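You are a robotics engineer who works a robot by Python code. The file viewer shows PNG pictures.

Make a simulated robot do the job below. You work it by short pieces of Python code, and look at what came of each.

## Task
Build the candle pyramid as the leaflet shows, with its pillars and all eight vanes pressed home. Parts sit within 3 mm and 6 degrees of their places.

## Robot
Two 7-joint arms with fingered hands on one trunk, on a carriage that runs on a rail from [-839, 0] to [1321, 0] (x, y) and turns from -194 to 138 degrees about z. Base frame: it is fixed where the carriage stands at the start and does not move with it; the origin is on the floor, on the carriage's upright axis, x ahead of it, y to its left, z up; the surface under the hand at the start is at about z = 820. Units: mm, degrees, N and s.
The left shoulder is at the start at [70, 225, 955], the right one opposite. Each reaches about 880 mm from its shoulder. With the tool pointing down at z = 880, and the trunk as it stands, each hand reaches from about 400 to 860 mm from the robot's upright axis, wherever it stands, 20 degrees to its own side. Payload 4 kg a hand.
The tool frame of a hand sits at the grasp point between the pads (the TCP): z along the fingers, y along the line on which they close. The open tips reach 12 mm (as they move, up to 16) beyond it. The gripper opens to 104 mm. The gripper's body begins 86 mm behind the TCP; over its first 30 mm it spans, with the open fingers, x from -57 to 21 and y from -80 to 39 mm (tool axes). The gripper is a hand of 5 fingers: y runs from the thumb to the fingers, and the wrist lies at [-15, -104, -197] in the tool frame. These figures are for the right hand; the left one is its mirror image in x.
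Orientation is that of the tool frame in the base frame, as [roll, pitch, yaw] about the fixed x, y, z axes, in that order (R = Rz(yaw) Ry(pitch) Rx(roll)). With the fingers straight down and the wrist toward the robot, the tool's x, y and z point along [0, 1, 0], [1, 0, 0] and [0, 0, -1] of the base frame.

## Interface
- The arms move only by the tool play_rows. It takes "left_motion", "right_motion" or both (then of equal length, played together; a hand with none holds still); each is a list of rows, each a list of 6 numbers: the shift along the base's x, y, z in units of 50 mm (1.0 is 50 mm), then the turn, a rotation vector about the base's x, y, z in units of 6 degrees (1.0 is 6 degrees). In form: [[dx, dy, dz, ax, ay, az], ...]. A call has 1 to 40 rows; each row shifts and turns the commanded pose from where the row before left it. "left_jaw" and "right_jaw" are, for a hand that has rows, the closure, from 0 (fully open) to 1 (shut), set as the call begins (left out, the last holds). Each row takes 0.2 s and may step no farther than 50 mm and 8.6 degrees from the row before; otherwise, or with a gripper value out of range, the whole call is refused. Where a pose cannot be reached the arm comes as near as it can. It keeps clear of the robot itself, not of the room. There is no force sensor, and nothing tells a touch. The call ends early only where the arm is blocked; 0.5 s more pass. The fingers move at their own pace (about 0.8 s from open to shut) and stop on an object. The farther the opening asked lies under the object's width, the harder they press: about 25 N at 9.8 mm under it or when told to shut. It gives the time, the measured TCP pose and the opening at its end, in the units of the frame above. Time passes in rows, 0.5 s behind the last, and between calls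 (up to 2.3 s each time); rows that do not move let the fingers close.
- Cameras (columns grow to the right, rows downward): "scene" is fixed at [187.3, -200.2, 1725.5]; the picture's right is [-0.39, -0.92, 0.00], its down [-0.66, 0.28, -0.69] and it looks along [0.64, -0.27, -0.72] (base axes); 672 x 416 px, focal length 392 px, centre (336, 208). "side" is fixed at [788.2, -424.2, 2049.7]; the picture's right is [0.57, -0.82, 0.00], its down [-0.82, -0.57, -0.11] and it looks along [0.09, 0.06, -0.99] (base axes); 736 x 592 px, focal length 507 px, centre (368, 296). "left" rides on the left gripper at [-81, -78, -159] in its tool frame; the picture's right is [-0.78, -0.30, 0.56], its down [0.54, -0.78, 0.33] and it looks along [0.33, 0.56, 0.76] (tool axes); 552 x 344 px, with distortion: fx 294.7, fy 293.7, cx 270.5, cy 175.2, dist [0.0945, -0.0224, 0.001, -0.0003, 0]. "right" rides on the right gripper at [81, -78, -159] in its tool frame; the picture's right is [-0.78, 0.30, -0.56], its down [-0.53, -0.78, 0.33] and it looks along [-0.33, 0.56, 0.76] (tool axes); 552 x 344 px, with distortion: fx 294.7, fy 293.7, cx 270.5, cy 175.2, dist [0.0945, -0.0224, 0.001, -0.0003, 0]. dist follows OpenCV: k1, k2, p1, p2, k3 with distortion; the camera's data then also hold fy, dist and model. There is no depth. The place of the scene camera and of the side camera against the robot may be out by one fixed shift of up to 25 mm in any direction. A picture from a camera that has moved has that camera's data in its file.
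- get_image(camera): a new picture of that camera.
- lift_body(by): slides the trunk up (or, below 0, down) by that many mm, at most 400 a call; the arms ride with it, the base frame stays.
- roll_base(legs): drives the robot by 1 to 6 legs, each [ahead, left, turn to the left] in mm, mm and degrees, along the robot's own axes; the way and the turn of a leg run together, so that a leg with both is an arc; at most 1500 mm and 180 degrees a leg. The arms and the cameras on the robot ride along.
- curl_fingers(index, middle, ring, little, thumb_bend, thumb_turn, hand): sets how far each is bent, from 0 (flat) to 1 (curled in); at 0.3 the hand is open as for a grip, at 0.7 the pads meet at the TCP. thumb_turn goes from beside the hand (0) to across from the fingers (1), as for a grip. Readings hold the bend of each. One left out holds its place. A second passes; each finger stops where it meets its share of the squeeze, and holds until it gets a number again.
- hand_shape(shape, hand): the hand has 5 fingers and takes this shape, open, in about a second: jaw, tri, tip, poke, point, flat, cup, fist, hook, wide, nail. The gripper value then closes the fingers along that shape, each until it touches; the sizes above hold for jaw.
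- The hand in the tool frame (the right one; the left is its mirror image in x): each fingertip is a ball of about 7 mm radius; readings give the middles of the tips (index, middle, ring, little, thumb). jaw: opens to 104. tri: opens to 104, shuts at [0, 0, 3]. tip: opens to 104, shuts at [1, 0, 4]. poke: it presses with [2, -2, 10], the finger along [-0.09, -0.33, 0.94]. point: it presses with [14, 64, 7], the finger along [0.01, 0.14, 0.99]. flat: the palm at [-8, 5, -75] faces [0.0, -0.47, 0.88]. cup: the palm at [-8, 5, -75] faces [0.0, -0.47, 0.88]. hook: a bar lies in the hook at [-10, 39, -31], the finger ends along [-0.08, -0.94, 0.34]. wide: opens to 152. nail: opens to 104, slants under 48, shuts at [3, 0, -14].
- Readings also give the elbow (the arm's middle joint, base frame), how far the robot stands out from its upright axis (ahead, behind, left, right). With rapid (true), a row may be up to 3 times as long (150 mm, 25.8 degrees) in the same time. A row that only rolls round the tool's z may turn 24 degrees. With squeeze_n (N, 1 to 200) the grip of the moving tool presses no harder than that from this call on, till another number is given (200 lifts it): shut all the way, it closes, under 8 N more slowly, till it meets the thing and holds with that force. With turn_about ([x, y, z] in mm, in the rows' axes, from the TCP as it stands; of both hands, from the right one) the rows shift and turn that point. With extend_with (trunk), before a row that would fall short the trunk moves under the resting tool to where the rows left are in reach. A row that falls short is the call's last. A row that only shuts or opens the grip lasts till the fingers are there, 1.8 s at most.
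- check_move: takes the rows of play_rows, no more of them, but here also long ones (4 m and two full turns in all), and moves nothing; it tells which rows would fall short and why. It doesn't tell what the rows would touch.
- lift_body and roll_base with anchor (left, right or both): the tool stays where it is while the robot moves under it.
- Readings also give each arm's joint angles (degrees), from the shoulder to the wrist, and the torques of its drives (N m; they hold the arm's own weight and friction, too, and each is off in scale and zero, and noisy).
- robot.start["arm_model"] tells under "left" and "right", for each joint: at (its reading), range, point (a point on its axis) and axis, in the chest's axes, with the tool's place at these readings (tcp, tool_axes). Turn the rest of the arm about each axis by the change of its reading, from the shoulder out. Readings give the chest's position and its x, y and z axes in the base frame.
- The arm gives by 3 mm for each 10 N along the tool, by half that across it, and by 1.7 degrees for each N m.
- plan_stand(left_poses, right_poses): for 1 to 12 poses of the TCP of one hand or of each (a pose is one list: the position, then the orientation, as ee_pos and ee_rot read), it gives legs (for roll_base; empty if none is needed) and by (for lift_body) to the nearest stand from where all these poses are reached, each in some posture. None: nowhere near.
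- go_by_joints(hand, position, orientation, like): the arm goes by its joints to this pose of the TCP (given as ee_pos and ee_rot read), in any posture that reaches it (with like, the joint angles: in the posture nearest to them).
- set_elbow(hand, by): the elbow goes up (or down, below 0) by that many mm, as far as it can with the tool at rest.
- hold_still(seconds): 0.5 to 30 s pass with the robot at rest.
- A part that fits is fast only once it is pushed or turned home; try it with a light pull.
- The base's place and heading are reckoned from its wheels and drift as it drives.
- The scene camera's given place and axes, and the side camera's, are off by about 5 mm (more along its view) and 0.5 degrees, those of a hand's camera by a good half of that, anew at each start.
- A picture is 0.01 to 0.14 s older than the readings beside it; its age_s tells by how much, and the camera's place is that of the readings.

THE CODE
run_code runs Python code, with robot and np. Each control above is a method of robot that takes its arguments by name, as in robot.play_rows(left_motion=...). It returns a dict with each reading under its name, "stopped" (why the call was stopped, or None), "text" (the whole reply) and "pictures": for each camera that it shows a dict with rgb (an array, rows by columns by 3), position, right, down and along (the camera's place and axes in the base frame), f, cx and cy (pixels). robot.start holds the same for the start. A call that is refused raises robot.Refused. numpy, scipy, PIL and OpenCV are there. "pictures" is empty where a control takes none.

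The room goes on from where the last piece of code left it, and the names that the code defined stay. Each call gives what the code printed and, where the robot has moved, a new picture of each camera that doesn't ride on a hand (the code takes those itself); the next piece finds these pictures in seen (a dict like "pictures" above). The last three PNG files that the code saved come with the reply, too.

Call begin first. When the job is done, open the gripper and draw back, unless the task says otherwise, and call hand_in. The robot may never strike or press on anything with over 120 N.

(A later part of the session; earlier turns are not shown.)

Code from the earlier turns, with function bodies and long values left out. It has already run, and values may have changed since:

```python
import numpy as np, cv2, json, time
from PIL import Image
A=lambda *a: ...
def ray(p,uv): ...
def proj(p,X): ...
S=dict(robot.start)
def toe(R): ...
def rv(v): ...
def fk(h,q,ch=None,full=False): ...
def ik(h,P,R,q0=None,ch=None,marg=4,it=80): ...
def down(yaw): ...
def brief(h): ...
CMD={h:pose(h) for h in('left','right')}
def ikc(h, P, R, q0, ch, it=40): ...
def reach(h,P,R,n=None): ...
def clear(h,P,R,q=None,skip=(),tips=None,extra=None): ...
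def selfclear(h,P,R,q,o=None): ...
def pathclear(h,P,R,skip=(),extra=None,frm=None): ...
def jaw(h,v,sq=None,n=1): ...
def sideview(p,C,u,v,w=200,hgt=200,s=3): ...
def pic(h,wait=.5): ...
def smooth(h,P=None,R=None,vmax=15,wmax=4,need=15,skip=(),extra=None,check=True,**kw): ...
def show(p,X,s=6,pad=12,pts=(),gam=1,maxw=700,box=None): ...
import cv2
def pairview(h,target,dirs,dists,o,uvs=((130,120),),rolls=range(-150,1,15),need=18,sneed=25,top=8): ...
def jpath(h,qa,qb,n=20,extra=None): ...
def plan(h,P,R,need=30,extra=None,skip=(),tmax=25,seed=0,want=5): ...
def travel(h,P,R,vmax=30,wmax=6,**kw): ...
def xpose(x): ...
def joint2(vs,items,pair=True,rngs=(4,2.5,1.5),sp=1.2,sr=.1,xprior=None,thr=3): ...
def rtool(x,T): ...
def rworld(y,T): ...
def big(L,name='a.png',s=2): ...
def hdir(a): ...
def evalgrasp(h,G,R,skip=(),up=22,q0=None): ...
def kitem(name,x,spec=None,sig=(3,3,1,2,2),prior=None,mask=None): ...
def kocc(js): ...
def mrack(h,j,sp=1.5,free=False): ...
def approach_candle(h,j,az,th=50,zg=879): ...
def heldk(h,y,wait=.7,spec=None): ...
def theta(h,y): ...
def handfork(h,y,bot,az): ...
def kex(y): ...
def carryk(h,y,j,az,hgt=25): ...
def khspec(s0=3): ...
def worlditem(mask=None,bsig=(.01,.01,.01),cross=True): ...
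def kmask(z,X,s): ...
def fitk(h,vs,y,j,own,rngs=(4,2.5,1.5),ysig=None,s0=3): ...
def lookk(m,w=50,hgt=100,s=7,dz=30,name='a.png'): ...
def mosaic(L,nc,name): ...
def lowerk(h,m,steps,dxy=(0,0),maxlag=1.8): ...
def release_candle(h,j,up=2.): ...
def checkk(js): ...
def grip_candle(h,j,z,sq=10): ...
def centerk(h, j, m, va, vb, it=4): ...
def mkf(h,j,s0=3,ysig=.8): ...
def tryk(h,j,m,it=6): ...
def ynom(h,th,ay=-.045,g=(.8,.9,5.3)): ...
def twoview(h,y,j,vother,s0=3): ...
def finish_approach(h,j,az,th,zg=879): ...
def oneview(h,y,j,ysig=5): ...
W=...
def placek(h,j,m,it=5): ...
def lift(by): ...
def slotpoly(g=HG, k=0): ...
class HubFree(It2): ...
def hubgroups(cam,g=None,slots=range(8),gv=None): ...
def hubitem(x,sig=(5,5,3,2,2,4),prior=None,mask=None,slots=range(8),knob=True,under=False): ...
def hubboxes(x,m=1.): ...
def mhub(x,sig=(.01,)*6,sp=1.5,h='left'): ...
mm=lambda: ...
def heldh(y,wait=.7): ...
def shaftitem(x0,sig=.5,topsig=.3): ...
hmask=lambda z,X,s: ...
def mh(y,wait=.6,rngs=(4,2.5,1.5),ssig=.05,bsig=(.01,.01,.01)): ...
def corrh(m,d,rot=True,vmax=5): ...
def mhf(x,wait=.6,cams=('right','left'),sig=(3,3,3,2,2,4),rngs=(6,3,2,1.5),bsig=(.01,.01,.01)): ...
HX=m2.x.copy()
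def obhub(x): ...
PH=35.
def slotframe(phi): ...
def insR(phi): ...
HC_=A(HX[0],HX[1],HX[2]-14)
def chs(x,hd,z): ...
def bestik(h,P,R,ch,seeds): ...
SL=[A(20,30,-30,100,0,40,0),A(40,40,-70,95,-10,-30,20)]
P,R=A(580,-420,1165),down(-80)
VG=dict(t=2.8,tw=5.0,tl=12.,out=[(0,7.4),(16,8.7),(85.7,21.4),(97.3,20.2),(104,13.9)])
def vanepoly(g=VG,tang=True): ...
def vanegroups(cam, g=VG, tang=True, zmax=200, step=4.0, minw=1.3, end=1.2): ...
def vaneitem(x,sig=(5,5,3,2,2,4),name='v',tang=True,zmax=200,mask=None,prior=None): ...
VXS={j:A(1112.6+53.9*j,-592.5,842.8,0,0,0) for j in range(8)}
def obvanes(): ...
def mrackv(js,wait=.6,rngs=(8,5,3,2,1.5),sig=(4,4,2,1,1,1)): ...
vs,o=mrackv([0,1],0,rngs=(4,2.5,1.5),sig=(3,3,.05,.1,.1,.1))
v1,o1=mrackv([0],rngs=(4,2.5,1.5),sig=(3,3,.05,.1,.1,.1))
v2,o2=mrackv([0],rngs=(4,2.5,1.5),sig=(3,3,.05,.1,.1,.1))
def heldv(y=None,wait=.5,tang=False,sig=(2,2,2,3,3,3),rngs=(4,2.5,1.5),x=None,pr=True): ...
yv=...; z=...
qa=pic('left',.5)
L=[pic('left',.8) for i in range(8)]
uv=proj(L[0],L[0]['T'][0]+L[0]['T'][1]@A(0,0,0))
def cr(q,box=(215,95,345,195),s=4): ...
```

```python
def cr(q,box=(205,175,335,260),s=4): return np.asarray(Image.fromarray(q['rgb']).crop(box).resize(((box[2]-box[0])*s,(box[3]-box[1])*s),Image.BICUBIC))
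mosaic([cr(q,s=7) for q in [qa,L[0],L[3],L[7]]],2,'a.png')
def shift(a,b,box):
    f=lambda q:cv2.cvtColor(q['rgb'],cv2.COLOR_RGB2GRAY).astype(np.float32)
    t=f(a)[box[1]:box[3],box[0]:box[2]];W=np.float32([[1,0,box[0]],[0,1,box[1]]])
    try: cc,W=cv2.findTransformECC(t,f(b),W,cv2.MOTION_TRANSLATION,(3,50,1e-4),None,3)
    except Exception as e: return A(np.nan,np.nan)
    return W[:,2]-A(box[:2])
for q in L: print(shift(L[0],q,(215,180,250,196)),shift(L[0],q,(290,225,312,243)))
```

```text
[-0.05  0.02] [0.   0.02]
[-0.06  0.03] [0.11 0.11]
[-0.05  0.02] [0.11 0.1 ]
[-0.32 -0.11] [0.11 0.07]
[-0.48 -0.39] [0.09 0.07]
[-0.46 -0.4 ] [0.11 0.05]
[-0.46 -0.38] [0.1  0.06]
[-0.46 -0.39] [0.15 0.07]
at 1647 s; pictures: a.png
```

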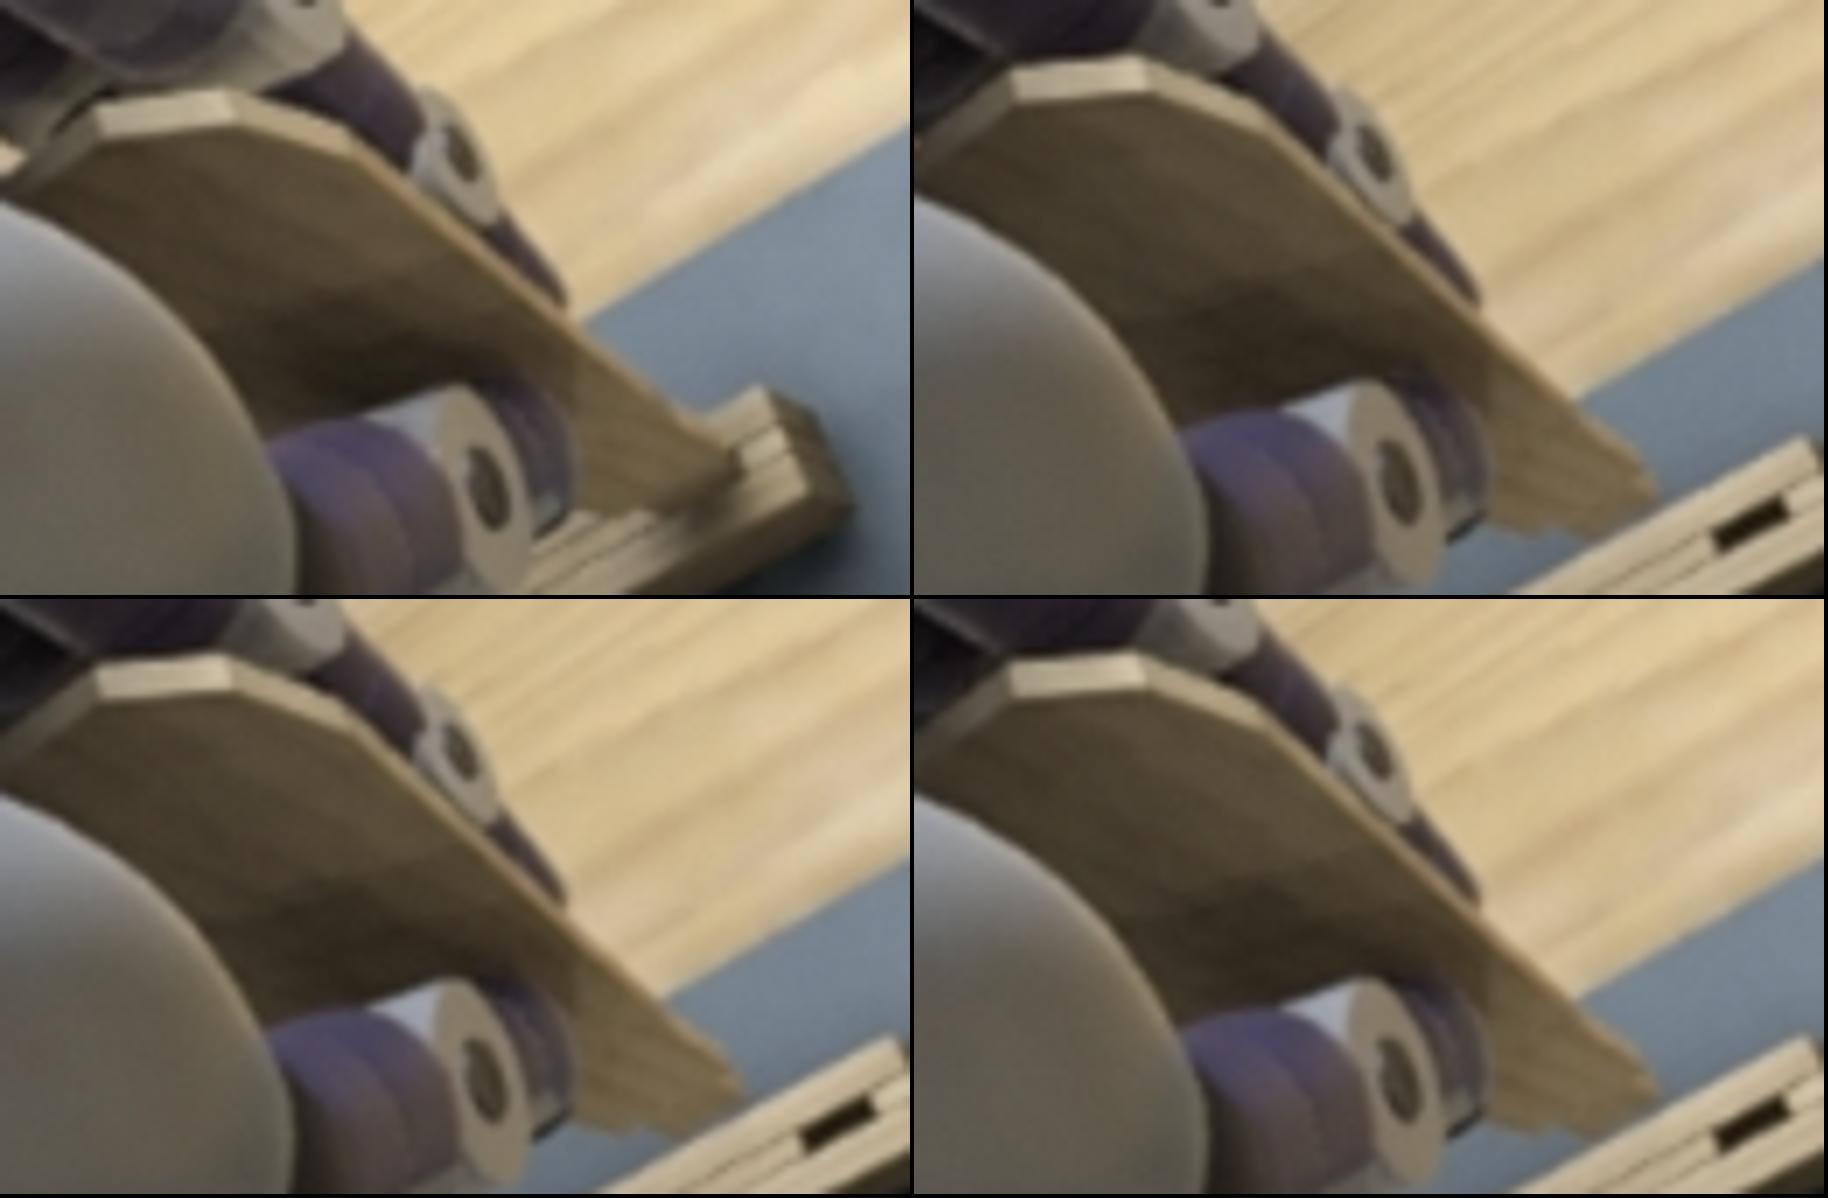

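```python
del VXS[0];obvanes()
smooth('left',CMD['left'][0]+A(-10,0,110),vmax=15,check=False)
YV0=(A(.3,-3.,45.),np.diag([1,-1,-1.]))
def vextra(y): 
    p=A([(0,0,-10,5),(0,0,0,7),(0,0,12,8),(0,0,26,10),(0,0,50,15),(-10,0,75,10),(10,0,75,10),(-11,0,94,10),(11,0,94,10)],float);return np.c_[p[:,:3]@y[1].T+y[0],p[:,3]]
PL,RL=A(930,-400,1150),down(-140)
ql,mg=ikc('left',PL,RL,S['left_joint angles'],None);print(ql,mg)
tg=PL+RL@A(0,-3,50)
LL=pairview('right',tg,[(220,0),(220,-10),(205,0),(205,-10),(235,0)],[110,130,150],(PL,RL,ql),uvs=((110,100),(90,170)),rolls=range(-180,180,15),need=25,sneed=25)
```

```text
[ 41.74  47.03 -52.15 143.    41.22 -88.94  47.07] -2.758572223641924
86 (220, 0, 110, (90, 170)) m16 roll-150 [ 911. -289. 1140.] [ 61.  16. -91.  80. 141. -99. 110.] (np.float64(29.4), 'knob') 58
98 (205, 0, 110, (90, 170)) m29 roll-150 [ 940. -287. 1140.] [ 49.  22. -78.  91. 133. -86. 122.] (np.float64(31.8), 'knob') 60
113 (205, 0, 110, (90, 170)) m25 roll-135 [ 946. -299. 1164.] [ 52.  20. -78.  89. 139. -89. 137.] (np.float64(44.5), 'knob') 42
104 (220, 0, 110, (90, 170)) m12 roll-135 [ 920. -299. 1164.] [  61.   14.  -88.   78.  145. -103.  128.] (np.float64(49.8), 'knob') 42
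83 (220, 0, 130, (90, 170)) m15 roll-150 [ 896. -302. 1140.] [  64.   16.  -94.   76.  144. -100.  107.] (np.float64(28.7), 'knob') 57
97 (205, 0, 130, (90, 170)) m26 roll-150 [ 922. -295. 1140.] [ 50.  23. -78.  89. 134. -89. 121.] (np.float64(26.7), 'knob') 62
112 (205, 0, 130, (90, 170)) m24 roll-135 [ 928. -308. 1164.] [ 53.  21. -78.  87. 140. -91. 136.] (np.float64(37.4), 'hub') 43
102 (220, 0, 130, (90, 170)) m10 roll-135 [ 905. -312. 1164.] [  63.   14.  -89.   75.  147. -105.  126.] (np.float64(49.1), 'knob') 40
at 1650 s; pictures: scene, side
```

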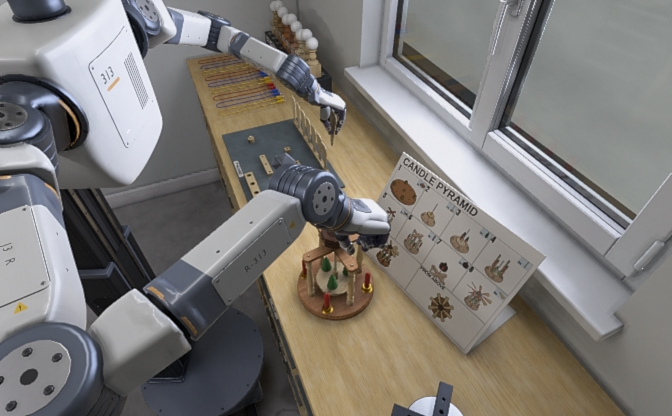

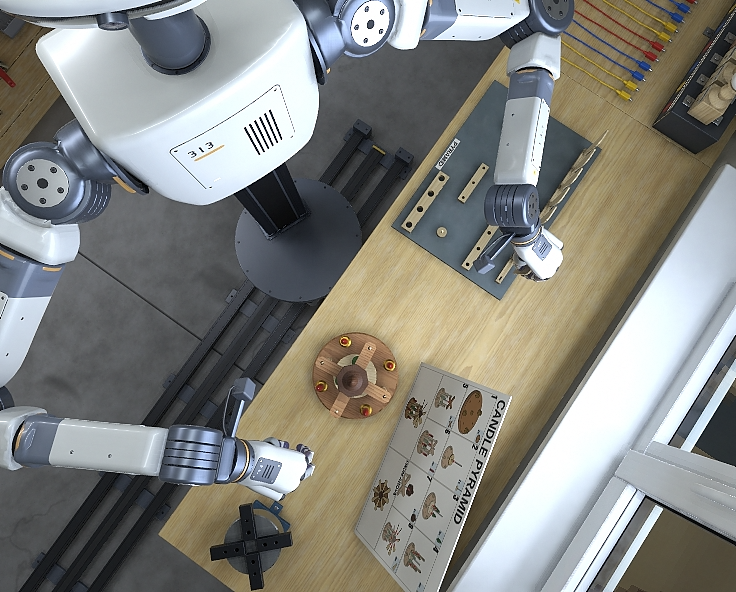

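```python
jaw('right',.55,n=2)
travel('right',A(HX[0],HX[1],1125),down(-80),need=20)
m2=mhf(HX,cams=('right',),sig=(2,2,.3,.3,.3,2),rngs=(7,4,2,1.5))
print(m2.o['D'],S['right_elbow'])
mosaic([show(m2.vs[0],np.vstack(list(m2.o['X'][0].values())),pad=20,maxw=1000)],1,'a.png')
```

```text
right pos [ 724.4 -439.5 1125.5] rot [180.    0.    9.8] gap 45.9 q [ 69.  42. -81. 119.  47. -67.  48.] (np.float64(37.8), 'knob')
hub bottom [ 725.   -439.98 1018.59] tilt [0.11 0.21] yaw -46.0 w [ 724.52 -440.64    7.04] ['145/271', '103/133']
[[ 1.6  -1.   -0.37  0.12  0.42 -0.05]] [446.4, -132.9, 1307.6]
at 1654 s; pictures: scene, side, a.png
```

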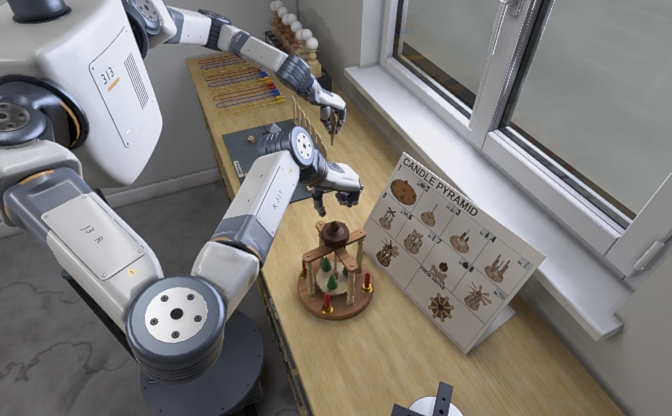

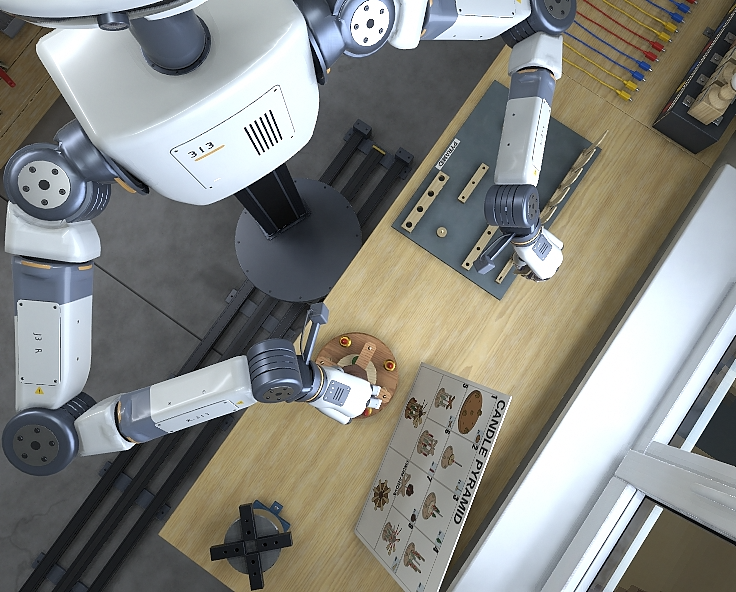

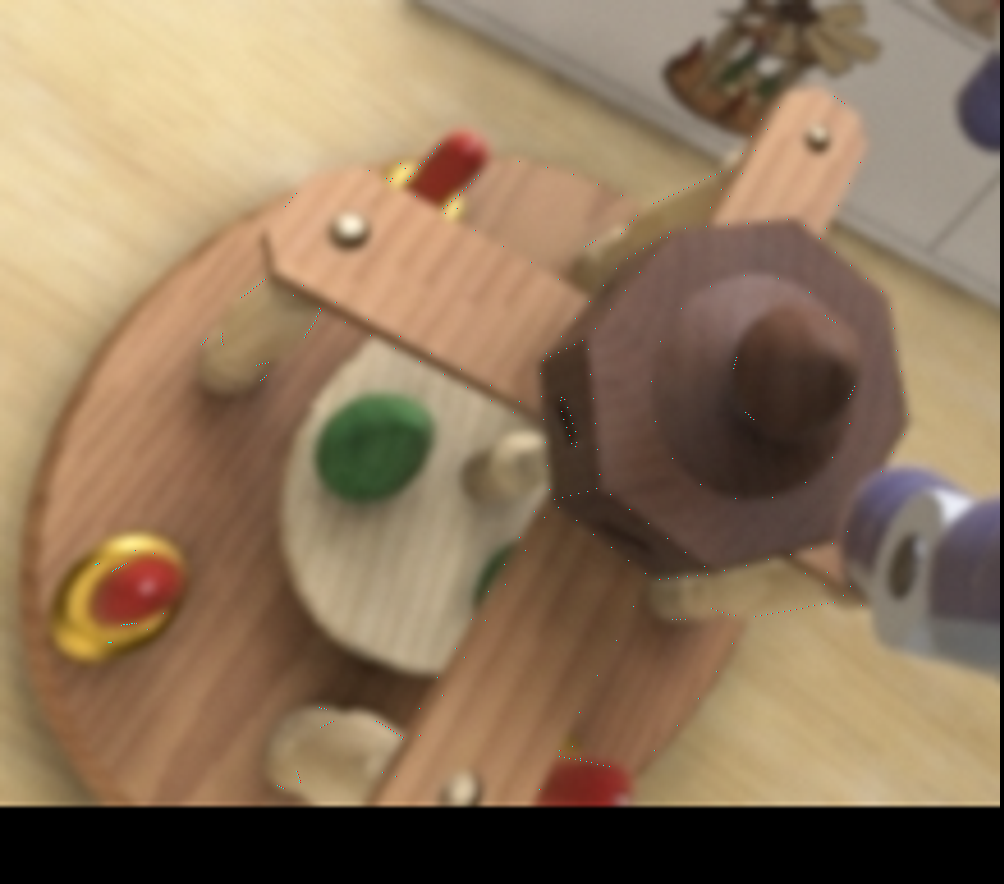

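```python
def insR(phi,ph=PH):
    er=A(np.cos(np.radians(phi)),np.sin(np.radians(phi)),0);t=np.cross([0,0,1.],er);c,s=np.cos(np.radians(ph)),np.sin(np.radians(ph));up=A(0,0,1.)
    return np.c_[-(c*t+s*up),-s*t+c*up,-er]
TG=A(805,-400,1170)
for ph in (-10,35,70):
    R=insR(0,ph);P=TG-R@A(0,-3,50);q,mg=bestik('left',P,R,None,SL);print(ph,P,q.round(),mg,clear('left',P,R,q,extra=vextra(YV0)),selfclear('left',P,R,q))
R=insR(0,-10);P=TG-R@A(0,-3,50)
W=plan('left',P+A(60,0,0),R,need=35,extra=vextra(YV0));print([(w[0],toe(w[1])) for w in W])
```

```text
Traceback (most recent call last):
  File "code252", line 6, in <module>
    R=insR(0,ph);P=TG-R@A(0,-3,50);q,mg=bestik('left',P,R,None,SL);print(ph,P,q.round(),mg,clear('left',P,R,q,extra=vextra(YV0)),selfclear('left',P,R,q))
                                                                                                                    ~~~~~~^^^^^
  File "code250", line 5, in vextra
    p=A([(0,0,-10,5),(0,0,0,7),(0,0,12,8),(0,0,26,10),(0,0,50,15),(-10,0,75,10),(10,0,75,10),(-11,0,94,10),(11,0,94,10)],float);return np.c_[p[:,:3]@y[1].T+y[0],p[:,3]]
  File "code2", line 6, in <lambda>
    A=lambda *a: np.array(a[0] if len(a)==1 else a,float)
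                 ~~~~~~~~^^^^^^^^^^^^^^^^^^^^^^^^^^^^^^^^
ValueError: setting an array element with a sequence. The requested array has an inhomogeneous shape after 1 dimensions. The detected shape was (2,) + inhomogeneous part.
at 1654 s; pictures: none, as the robot has not moved
```

```python
def vextra(y): 
    p=A([(0,0,-10,5),(0,0,0,7),(0,0,12,8),(0,0,26,10),(0,0,50,15),(-10,0,75,10),(10,0,75,10),(-11,0,94,10),(11,0,94,10)]);return np.c_[p[:,:3]@y[1].T+y[0],p[:,3]]
for ph in (-10,35,70):
    R=insR(0,ph);P=TG-R@A(0,-3,50);q,mg=bestik('left',P,R,None,SL);print(ph,P,q.round(),mg,clear('left',P,R,q,extra=vextra(YV0)),selfclear('left',P,R,q))
R=insR(0,-10);P=TG-R@A(0,-3,50)
W=plan('left',P+A(60,0,0),R,need=35,extra=vextra(YV0));print([(w[0],toe(w[1])) for w in W])
```

```text
-10 [ 855.   -399.48 1172.95] [ 16.  45. -54. 102.  12.  56.  21.] 41.684966270433605 (np.float64(111.4), 'knob') 97.53789577387687
35 [ 855.   -401.72 1172.46] [  9.  46. -57. 114.  48.  43.  24.] 30.48893671313249 (np.float64(111.3), 'knob') 102.27598134279597
70 [ 855.   -402.82 1171.03] [  5.  48. -56. 125.  90.  34.  11.] 18.53718583888552 (np.float64(111.2), 'knob') 106.47860782733451
[(array([ 915.  , -399.48, 1172.95]), array([ 90., -10., -90.]))]
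at 1654 s; pictures: scene, side
```

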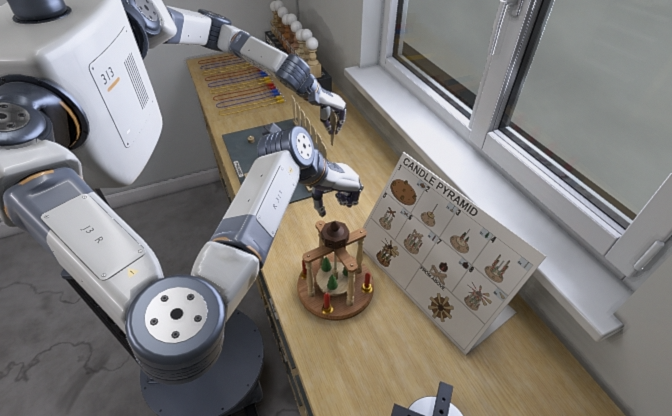

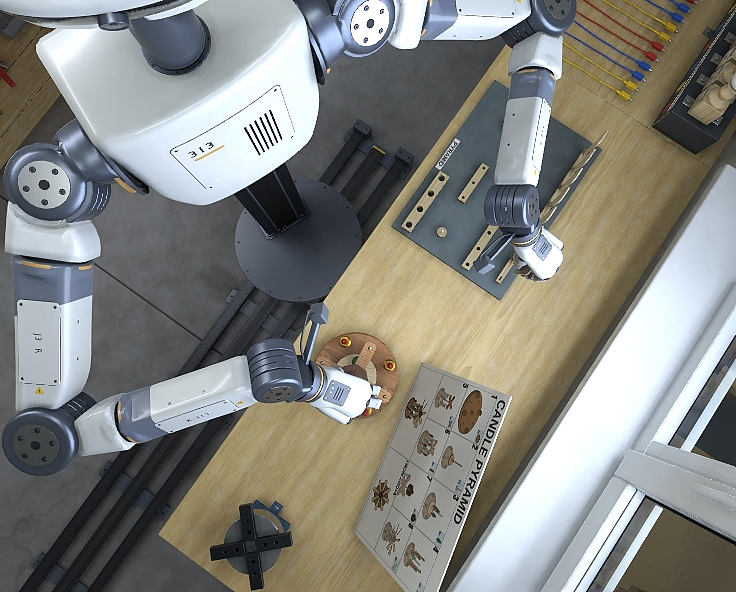

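```python
EXV=vextra(YV0)
travel('left',P+A(60,0,0),R,need=35,extra=EXV,vmax=25,wmax=5)
TG=A(795,-385,1190);R=insR(0,-18);smooth('left',TG-R@A(0,-3,50),R,extra=EXV)
ra=pic('right',.7);la=pic('left',0)
R=insR(0,68);smooth('left',TG-R@A(0,-3,50),R,extra=EXV,wmax=6)
rb=pic('right',.7);lb=pic('left',0)
big([ra,rb])
```

```text
left pos [ 915.5 -401.6 1173.9] rot [ 90.2  -9.7 -89.9] gap 1.4 q [  65.   55. -122.  104. -132.  -80.  173.] (np.float64(148.2), 'v1')
Traceback (most recent call last):
  File "code254", line 5, in <module>
    R=insR(0,68);smooth('left',TG-R@A(0,-3,50),R,extra=EXV,wmax=6)
                 ~~~~~~^^^^^^^^^^^^^^^^^^^^^^^^^^^^^^^^^^^^^^^^^^^
  File "code40", line 8, in smooth
    if not ok: raise RuntimeError(t)
               ^^^^^^^^^^^^^^^^^^^^^
RuntimeError: left hand would fall short: row 6, 7, 8, 9, 10, 11 (row 6: joint 3, 7 at its end (1 is at the shoulder); short by 1.0 mm and 7.0 degrees; another posture of the arm reaches the last pose; with extend_with the robot looks for a place from which the rows are in reach)
left fingertips at the last pose, as now bent (base frame): [[841.0, -391.0, 1198.0], [843.0, -398.0, 1182.0], [846.0, -400.0, 1166.0], [858.0, -408.0, 1152.0], [843.0, -381.0, 1188.0]]
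at 1665 s; pictures: scene, side
```

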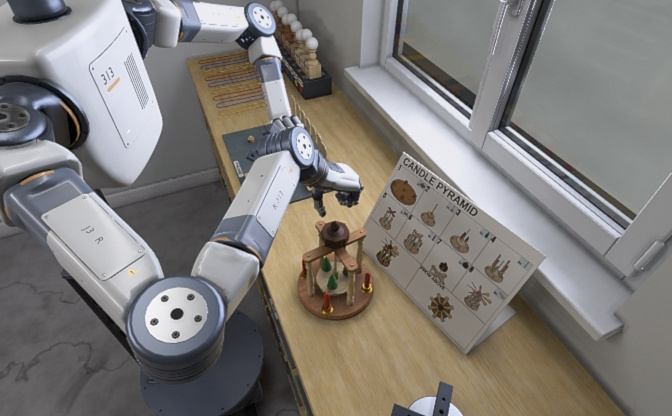

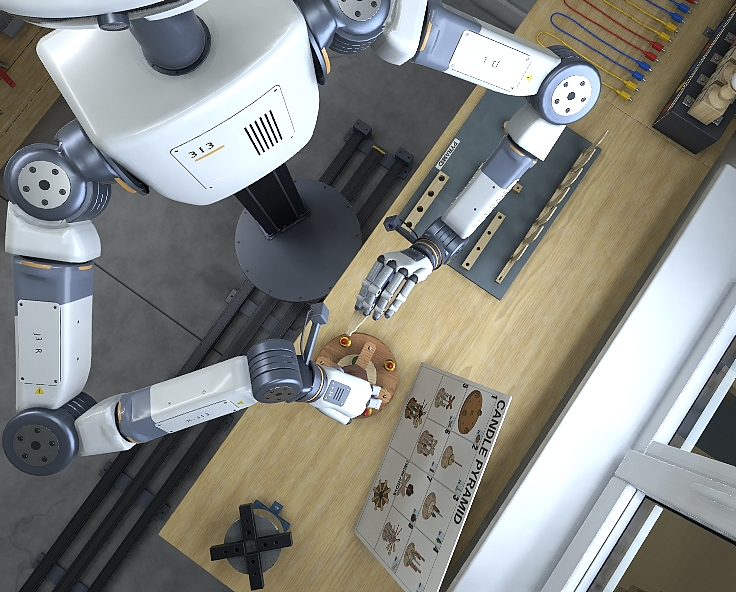

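```python
big([ra,la]);print(brief('left'))
```

```text
left pos [ 845.1 -383.  1192.3] rot [ 90.  -17.6 -90. ] gap 0.6 q [  66.   48. -118.  106. -130.  -71.  164.]
at 1665 s; pictures: a.png
```

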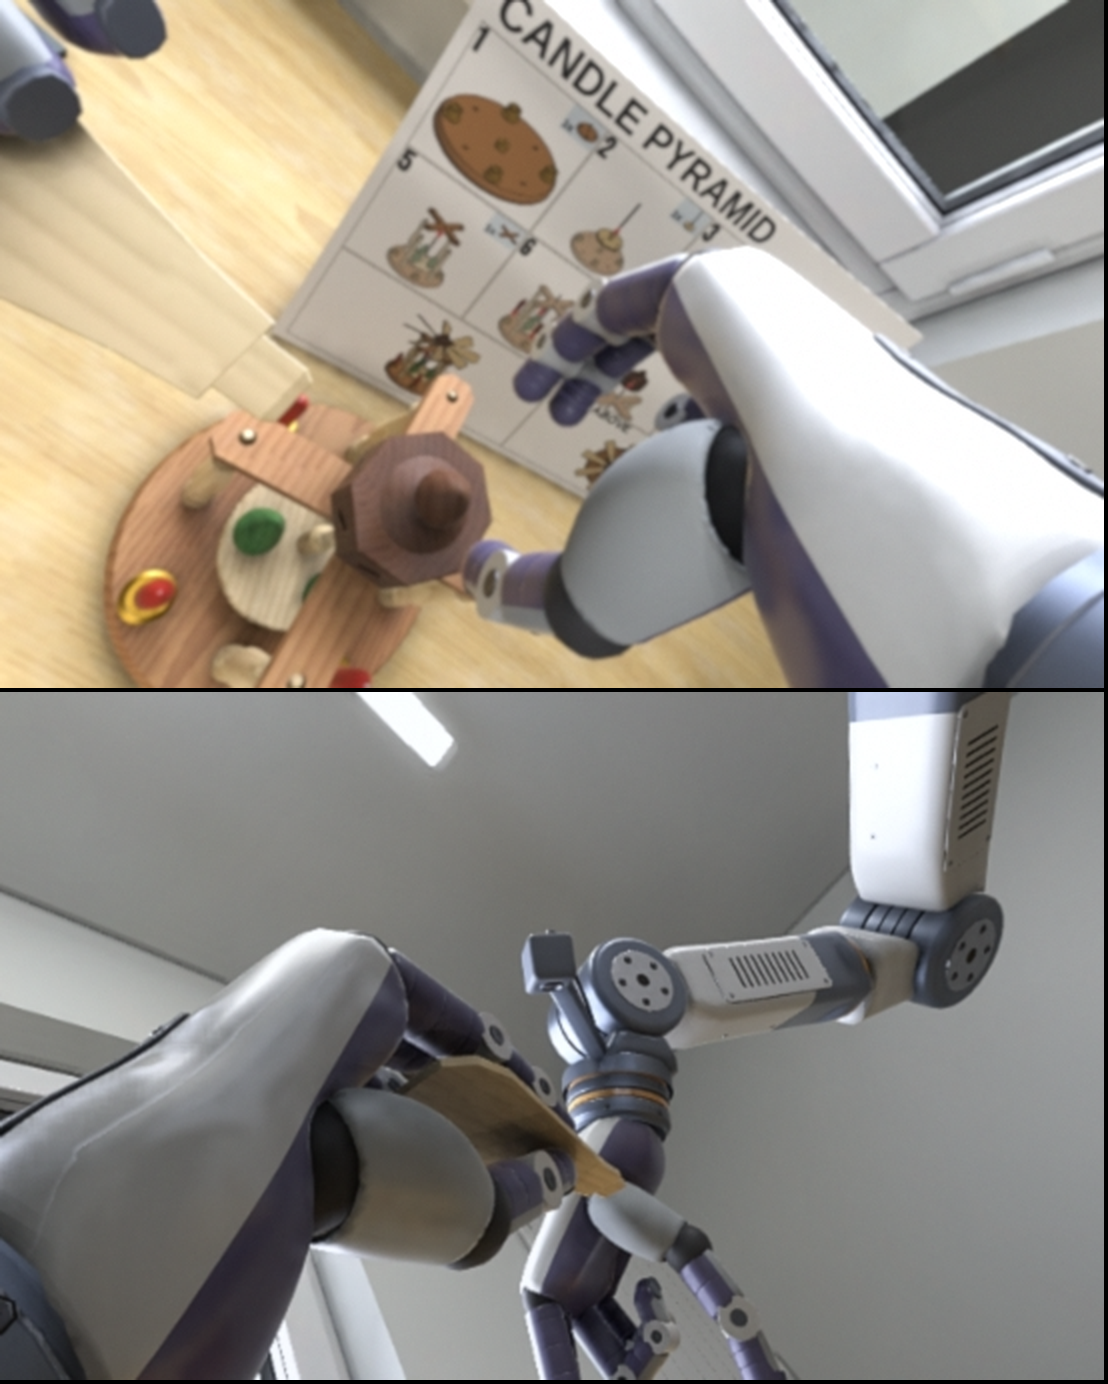

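```python
tip=la['T'][0]+la['T'][1]@A(0,-3,57);D=np.linalg.norm(tip-ra['position']);print(D,proj(ra,tip))
v=ray(ra,A(215,255.));v/=np.linalg.norm(v);tip2=ra['position']+v*D
smooth('left',CMD['left'][0]+tip2-tip,extra=EXV)
ra2=pic('right',.7);la2=pic('left',0)
def crs(q,c,w=60,h=45,s=12,gam=1):
    box=(int(c[0]-w/2),int(c[1]-h/2),int(c[0]+w/2),int(c[1]+h/2));a=np.asarray(Image.fromarray(q['rgb']).crop(box).resize(((box[2]-box[0])*s,(box[3]-box[1])*s),Image.BICUBIC));return (255*(a/255.)**gam).astype(np.uint8)
mosaic([crs(ra,(135,188),76,76,gam=2.2),crs(ra2,(195,243),76,76,gam=1.5)],2,'a.png')
```

```text
100.77832003787871 [145.97 210.38]
at 1666 s; pictures: scene, side, a.png
```

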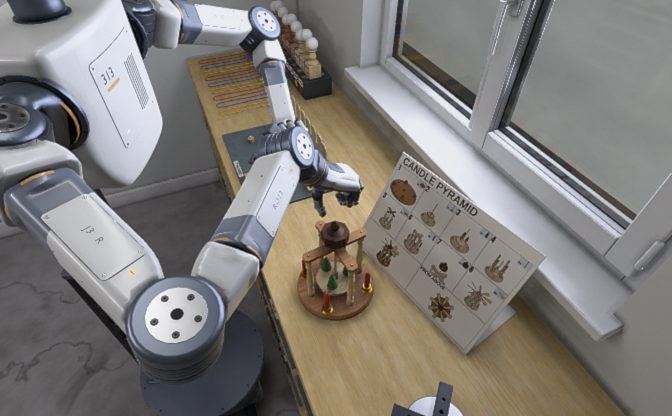

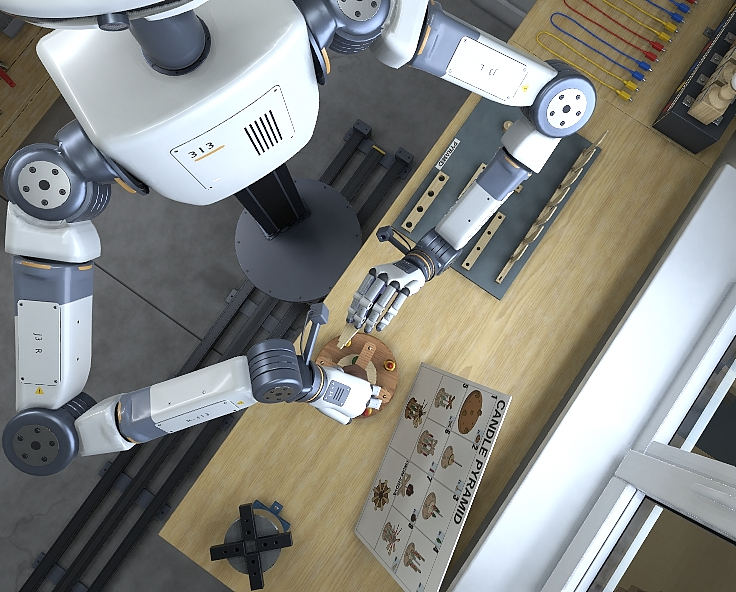

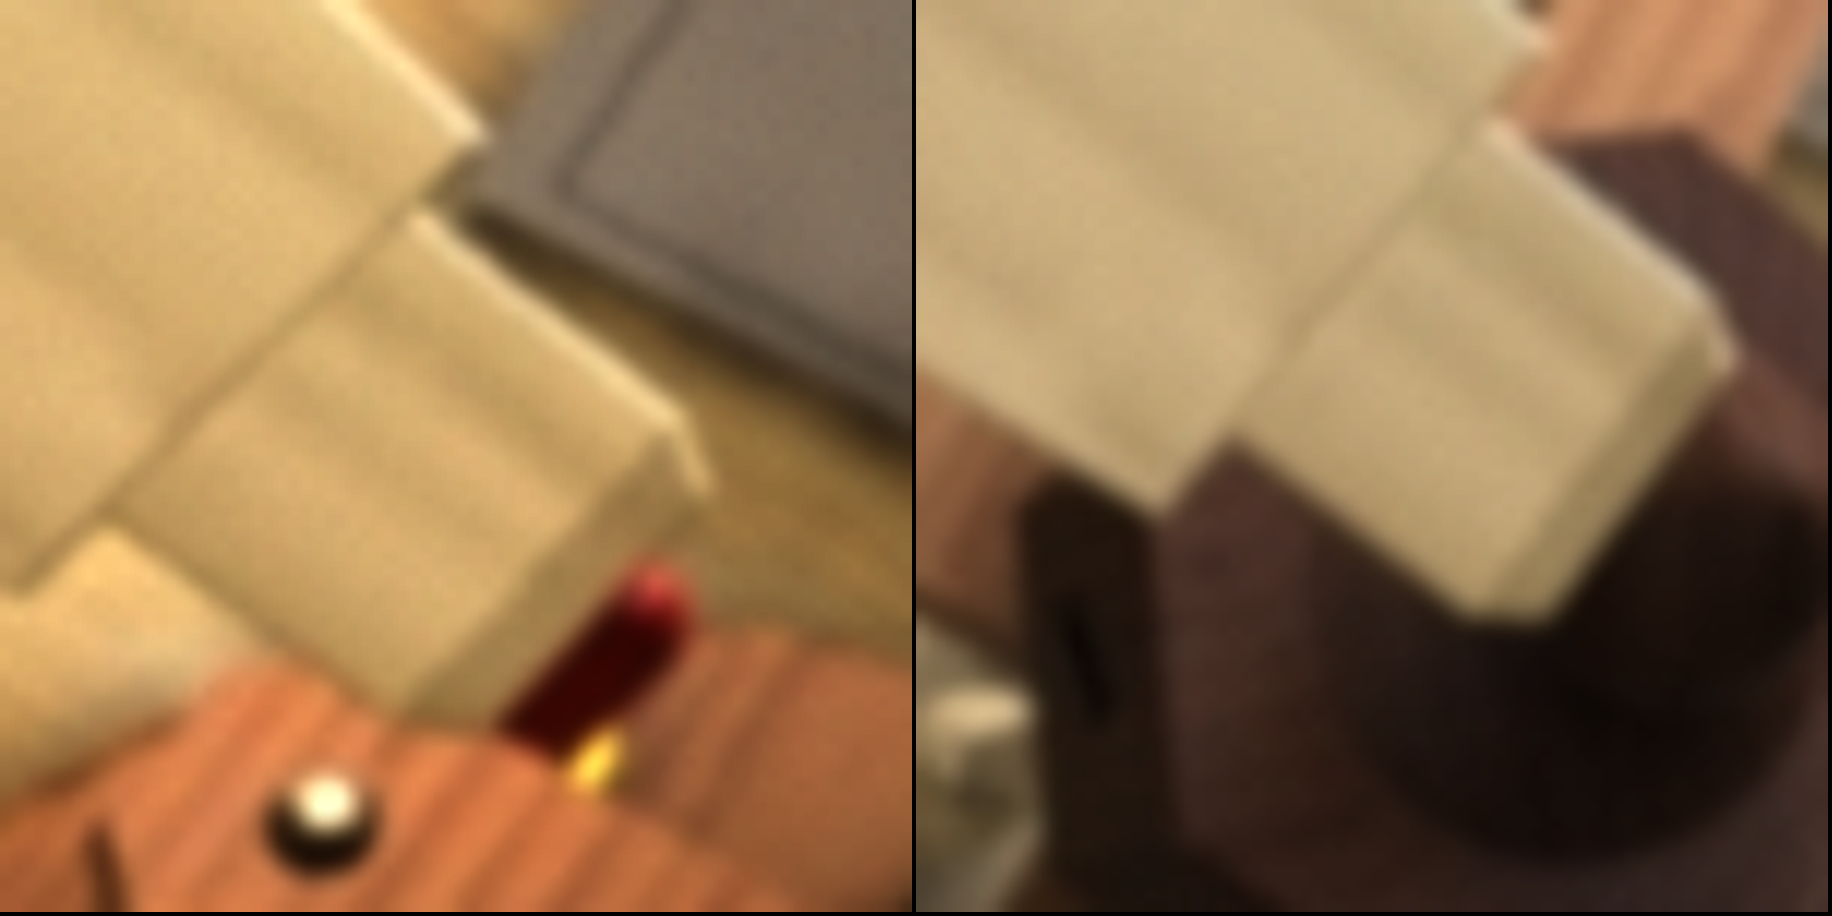

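```python
VG['t']=3.0
def rectv(q,x,yy,c=(0,0),w=36,h=36,s=24):
    C,Q=xpose(x);return sideview(q,C+Q@A(c[0],yy,c[1]),Q[:,0],Q[:,2],w,h,s)
y=(A(.3,-3.,45.),rv(A(3.,0,0))@np.diag([1,-1,-1.]))
x0=rworld(y,la2['T'])
# shift the right camera so that the root middle falls where it is seen
uvr=A(157+(1365-916)/12-.5,205+280/12-.5);C,Q=xpose(x0);pt=C+Q@A(0,-1.5,0)
v=ray(ra2,uvr);v/=np.linalg.norm(v);d=pt-ra2['position'];off=ra2['position']+v*(d@v)-pt;print(off,np.linalg.norm(d))
x1=x0.copy();x1[:3]+=off
print(x0,Q)
mosaic([rectv(ra2,x1,-1.5),big([la2],'b.png') or crs(la2,(270,215),130,90,7)],2,'a.png')
```

```text
[-0.22 -0.74  0.33] 97.33184659727281
[ 775.09 -386.4  1194.88   -3.93   87.12 -103.48] [[ 0.03  0.06  1.  ]
 [-0.96 -0.27  0.04]
 [ 0.28 -0.96  0.05]]
at 1666 s; pictures: b.png, a.png
```

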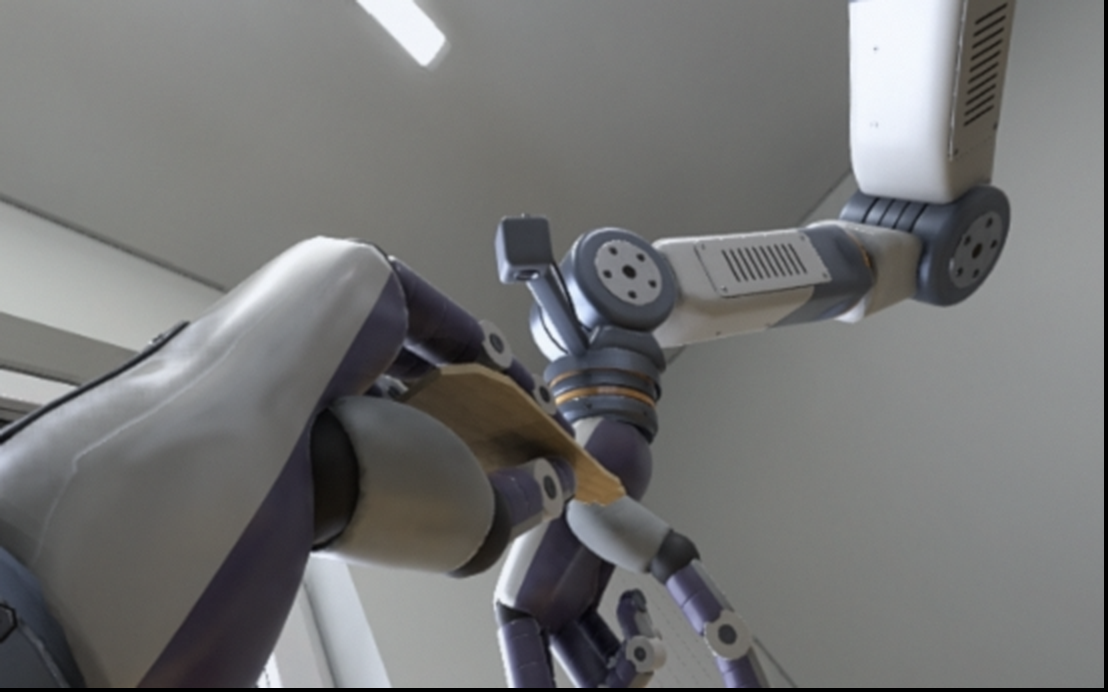

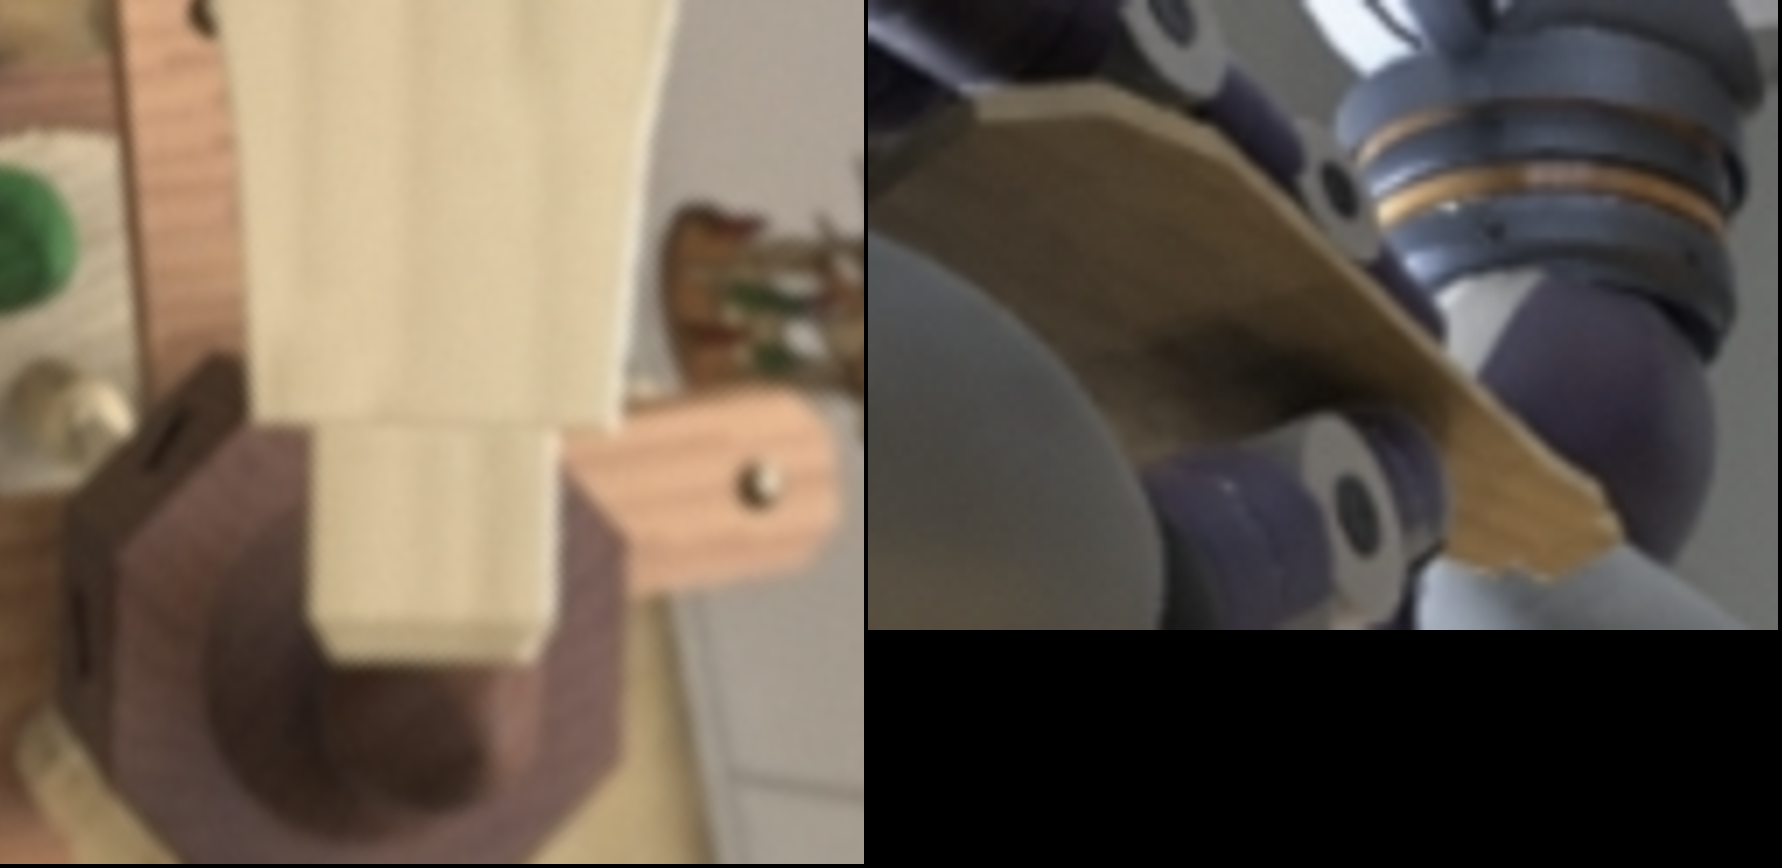

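```python
smooth('left',A(980,-400,1170),extra=EXV,vmax=25)
PHI=35.
def stage(phi=PHI,r=200,dz=60): return HC_+slotframe(phi)[0]*r+A(0,0,dz)
P,R=A(1000,-400,1150),insR(10,20);q,mg=bestik('left',P,R,None,SL);print(q,mg,S['left_joint angles'],jpath('left',S['left_joint angles'],q,30,EXV))
for t in np.linspace(0,1,7):
    qq=A(S['left_joint angles'])*(1-t)+q*t;p,r,pts,_=fk('left',qq,None,True);print(p.round(),pts[5].round(),r[:,2])
```

```text
[ -9.52  62.07 -46.43 110.71  38.59  66.83  20.45] 33.291147366424795 [66.1, 63.1, -124.4, 102.8, -141.4, -86.3, 172.7] ((np.float64(11.5), 'table'), 188, 891)
[ 980. -401. 1172.] [1177. -447. 1076.] [-1.  0.  0.]
[ 955. -510. 1083.] [1161. -425. 1064.] [-0.76 -0.55 -0.34]
[ 985. -519.  961.] [1152. -404. 1055.] [-0.4  -0.52 -0.76]
[ 997. -429.  892.] [1151. -385. 1049.] [-0.27 -0.14 -0.95]
[ 971. -332.  927.] [1157. -370. 1046.] [-0.47  0.22 -0.85]
[ 950. -319. 1038.] [1170. -356. 1045.] [-0.83  0.27 -0.48]
[1000. -400. 1150.] [1191. -344. 1047.] [-0.98 -0.17 -0.  ]
at 1669 s; pictures: scene, side
```

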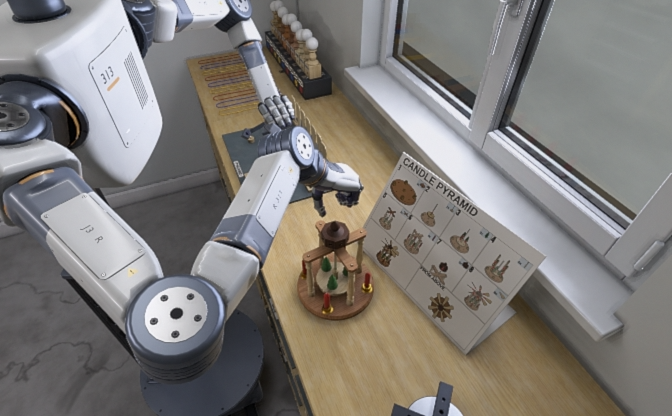

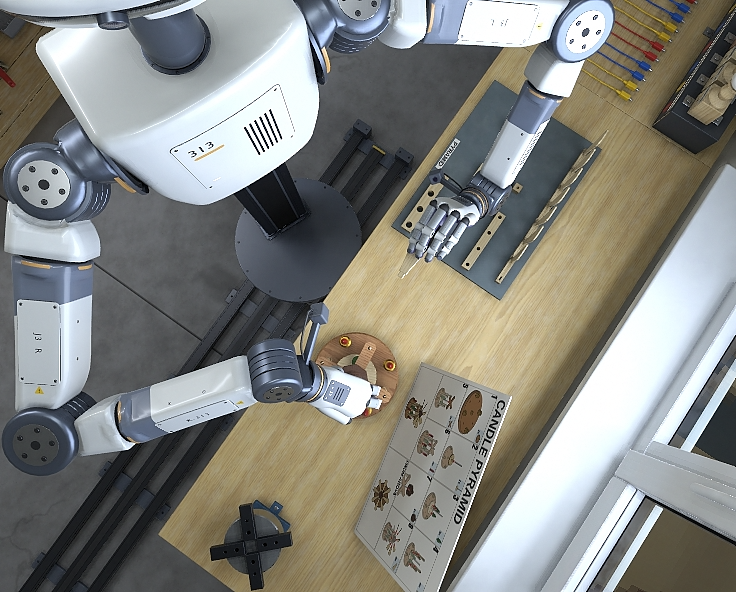

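```python
Pa=A(1000,-430,1310);Ra=CMD['left'][1]
qa_,e=ik('left',Pa,Ra,S['left_joint angles']);print(qa_,e,reach('left',Pa,Ra)[0],pathclear('left',Pa,Ra,extra=EXV))
Pb,Rb=A(1000,-430,1280),insR(10,20);qb_,mg=bestik('left',Pb,Rb,None,SL);print(qb_,mg)
for t in np.linspace(0,1,9):
    qq=qa_*(1-t)+qb_*t;p,r,pts,_=fk('left',qq,None,True);print(round(t,2),p.round(),pts[5].round(),r[:,2],clear('left',p,r,qq,extra=EXV),round(selfclear('left',p,r,qq)))
```

```text
[  96.52   70.73 -143.    118.82 -130.62  -83.74  168.  ] 41.30822404376523 False ((np.float64(147.0), 'v1'), np.float64(174.5))
[ -3.62  79.27 -41.87 128.77  57.6   60.45  15.8 ] 15.234237508638756
0.0 [ 985. -421. 1299.] [1175. -448. 1185.] [-0.99 -0.13  0.11] (np.float64(222.3), 'v1') 166
0.12 [ 964. -511. 1243.] [1163. -434. 1176.] [-0.82 -0.55 -0.14] (np.float64(207.5), 'leaf') 192
0.25 [ 974. -550. 1154.] [1157. -421. 1170.] [-0.58 -0.65 -0.49] (np.float64(125.7), 'leaf') 212
0.38 [ 988. -525. 1070.] [1155. -410. 1166.] [-0.4  -0.49 -0.78] (np.float64(134.9), 'leaf') 217
0.5 [ 988. -456. 1029.] [1157. -400. 1165.] [-0.37 -0.19 -0.91] (np.float64(151.9), 'table') 219
0.62 [ 973. -385. 1047.] [1163. -392. 1165.] [-0.5   0.08 -0.86] (np.float64(142.0), 'xa') 210
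0.75 [ 957. -349. 1115.] [1171. -385. 1168.] [-0.72  0.23 -0.66] (np.float64(152.7), 'xa') 171
0.88 [ 960. -367. 1204.] [1181. -379. 1171.] [-0.93  0.15 -0.33] (np.float64(206.0), 'hub2') 148
1.0 [1000. -430. 1280.] [1191. -374. 1177.] [-0.98 -0.17 -0.  ] (np.float64(260.2), 'v1') 185
at 1669 s; pictures: scene, side
```

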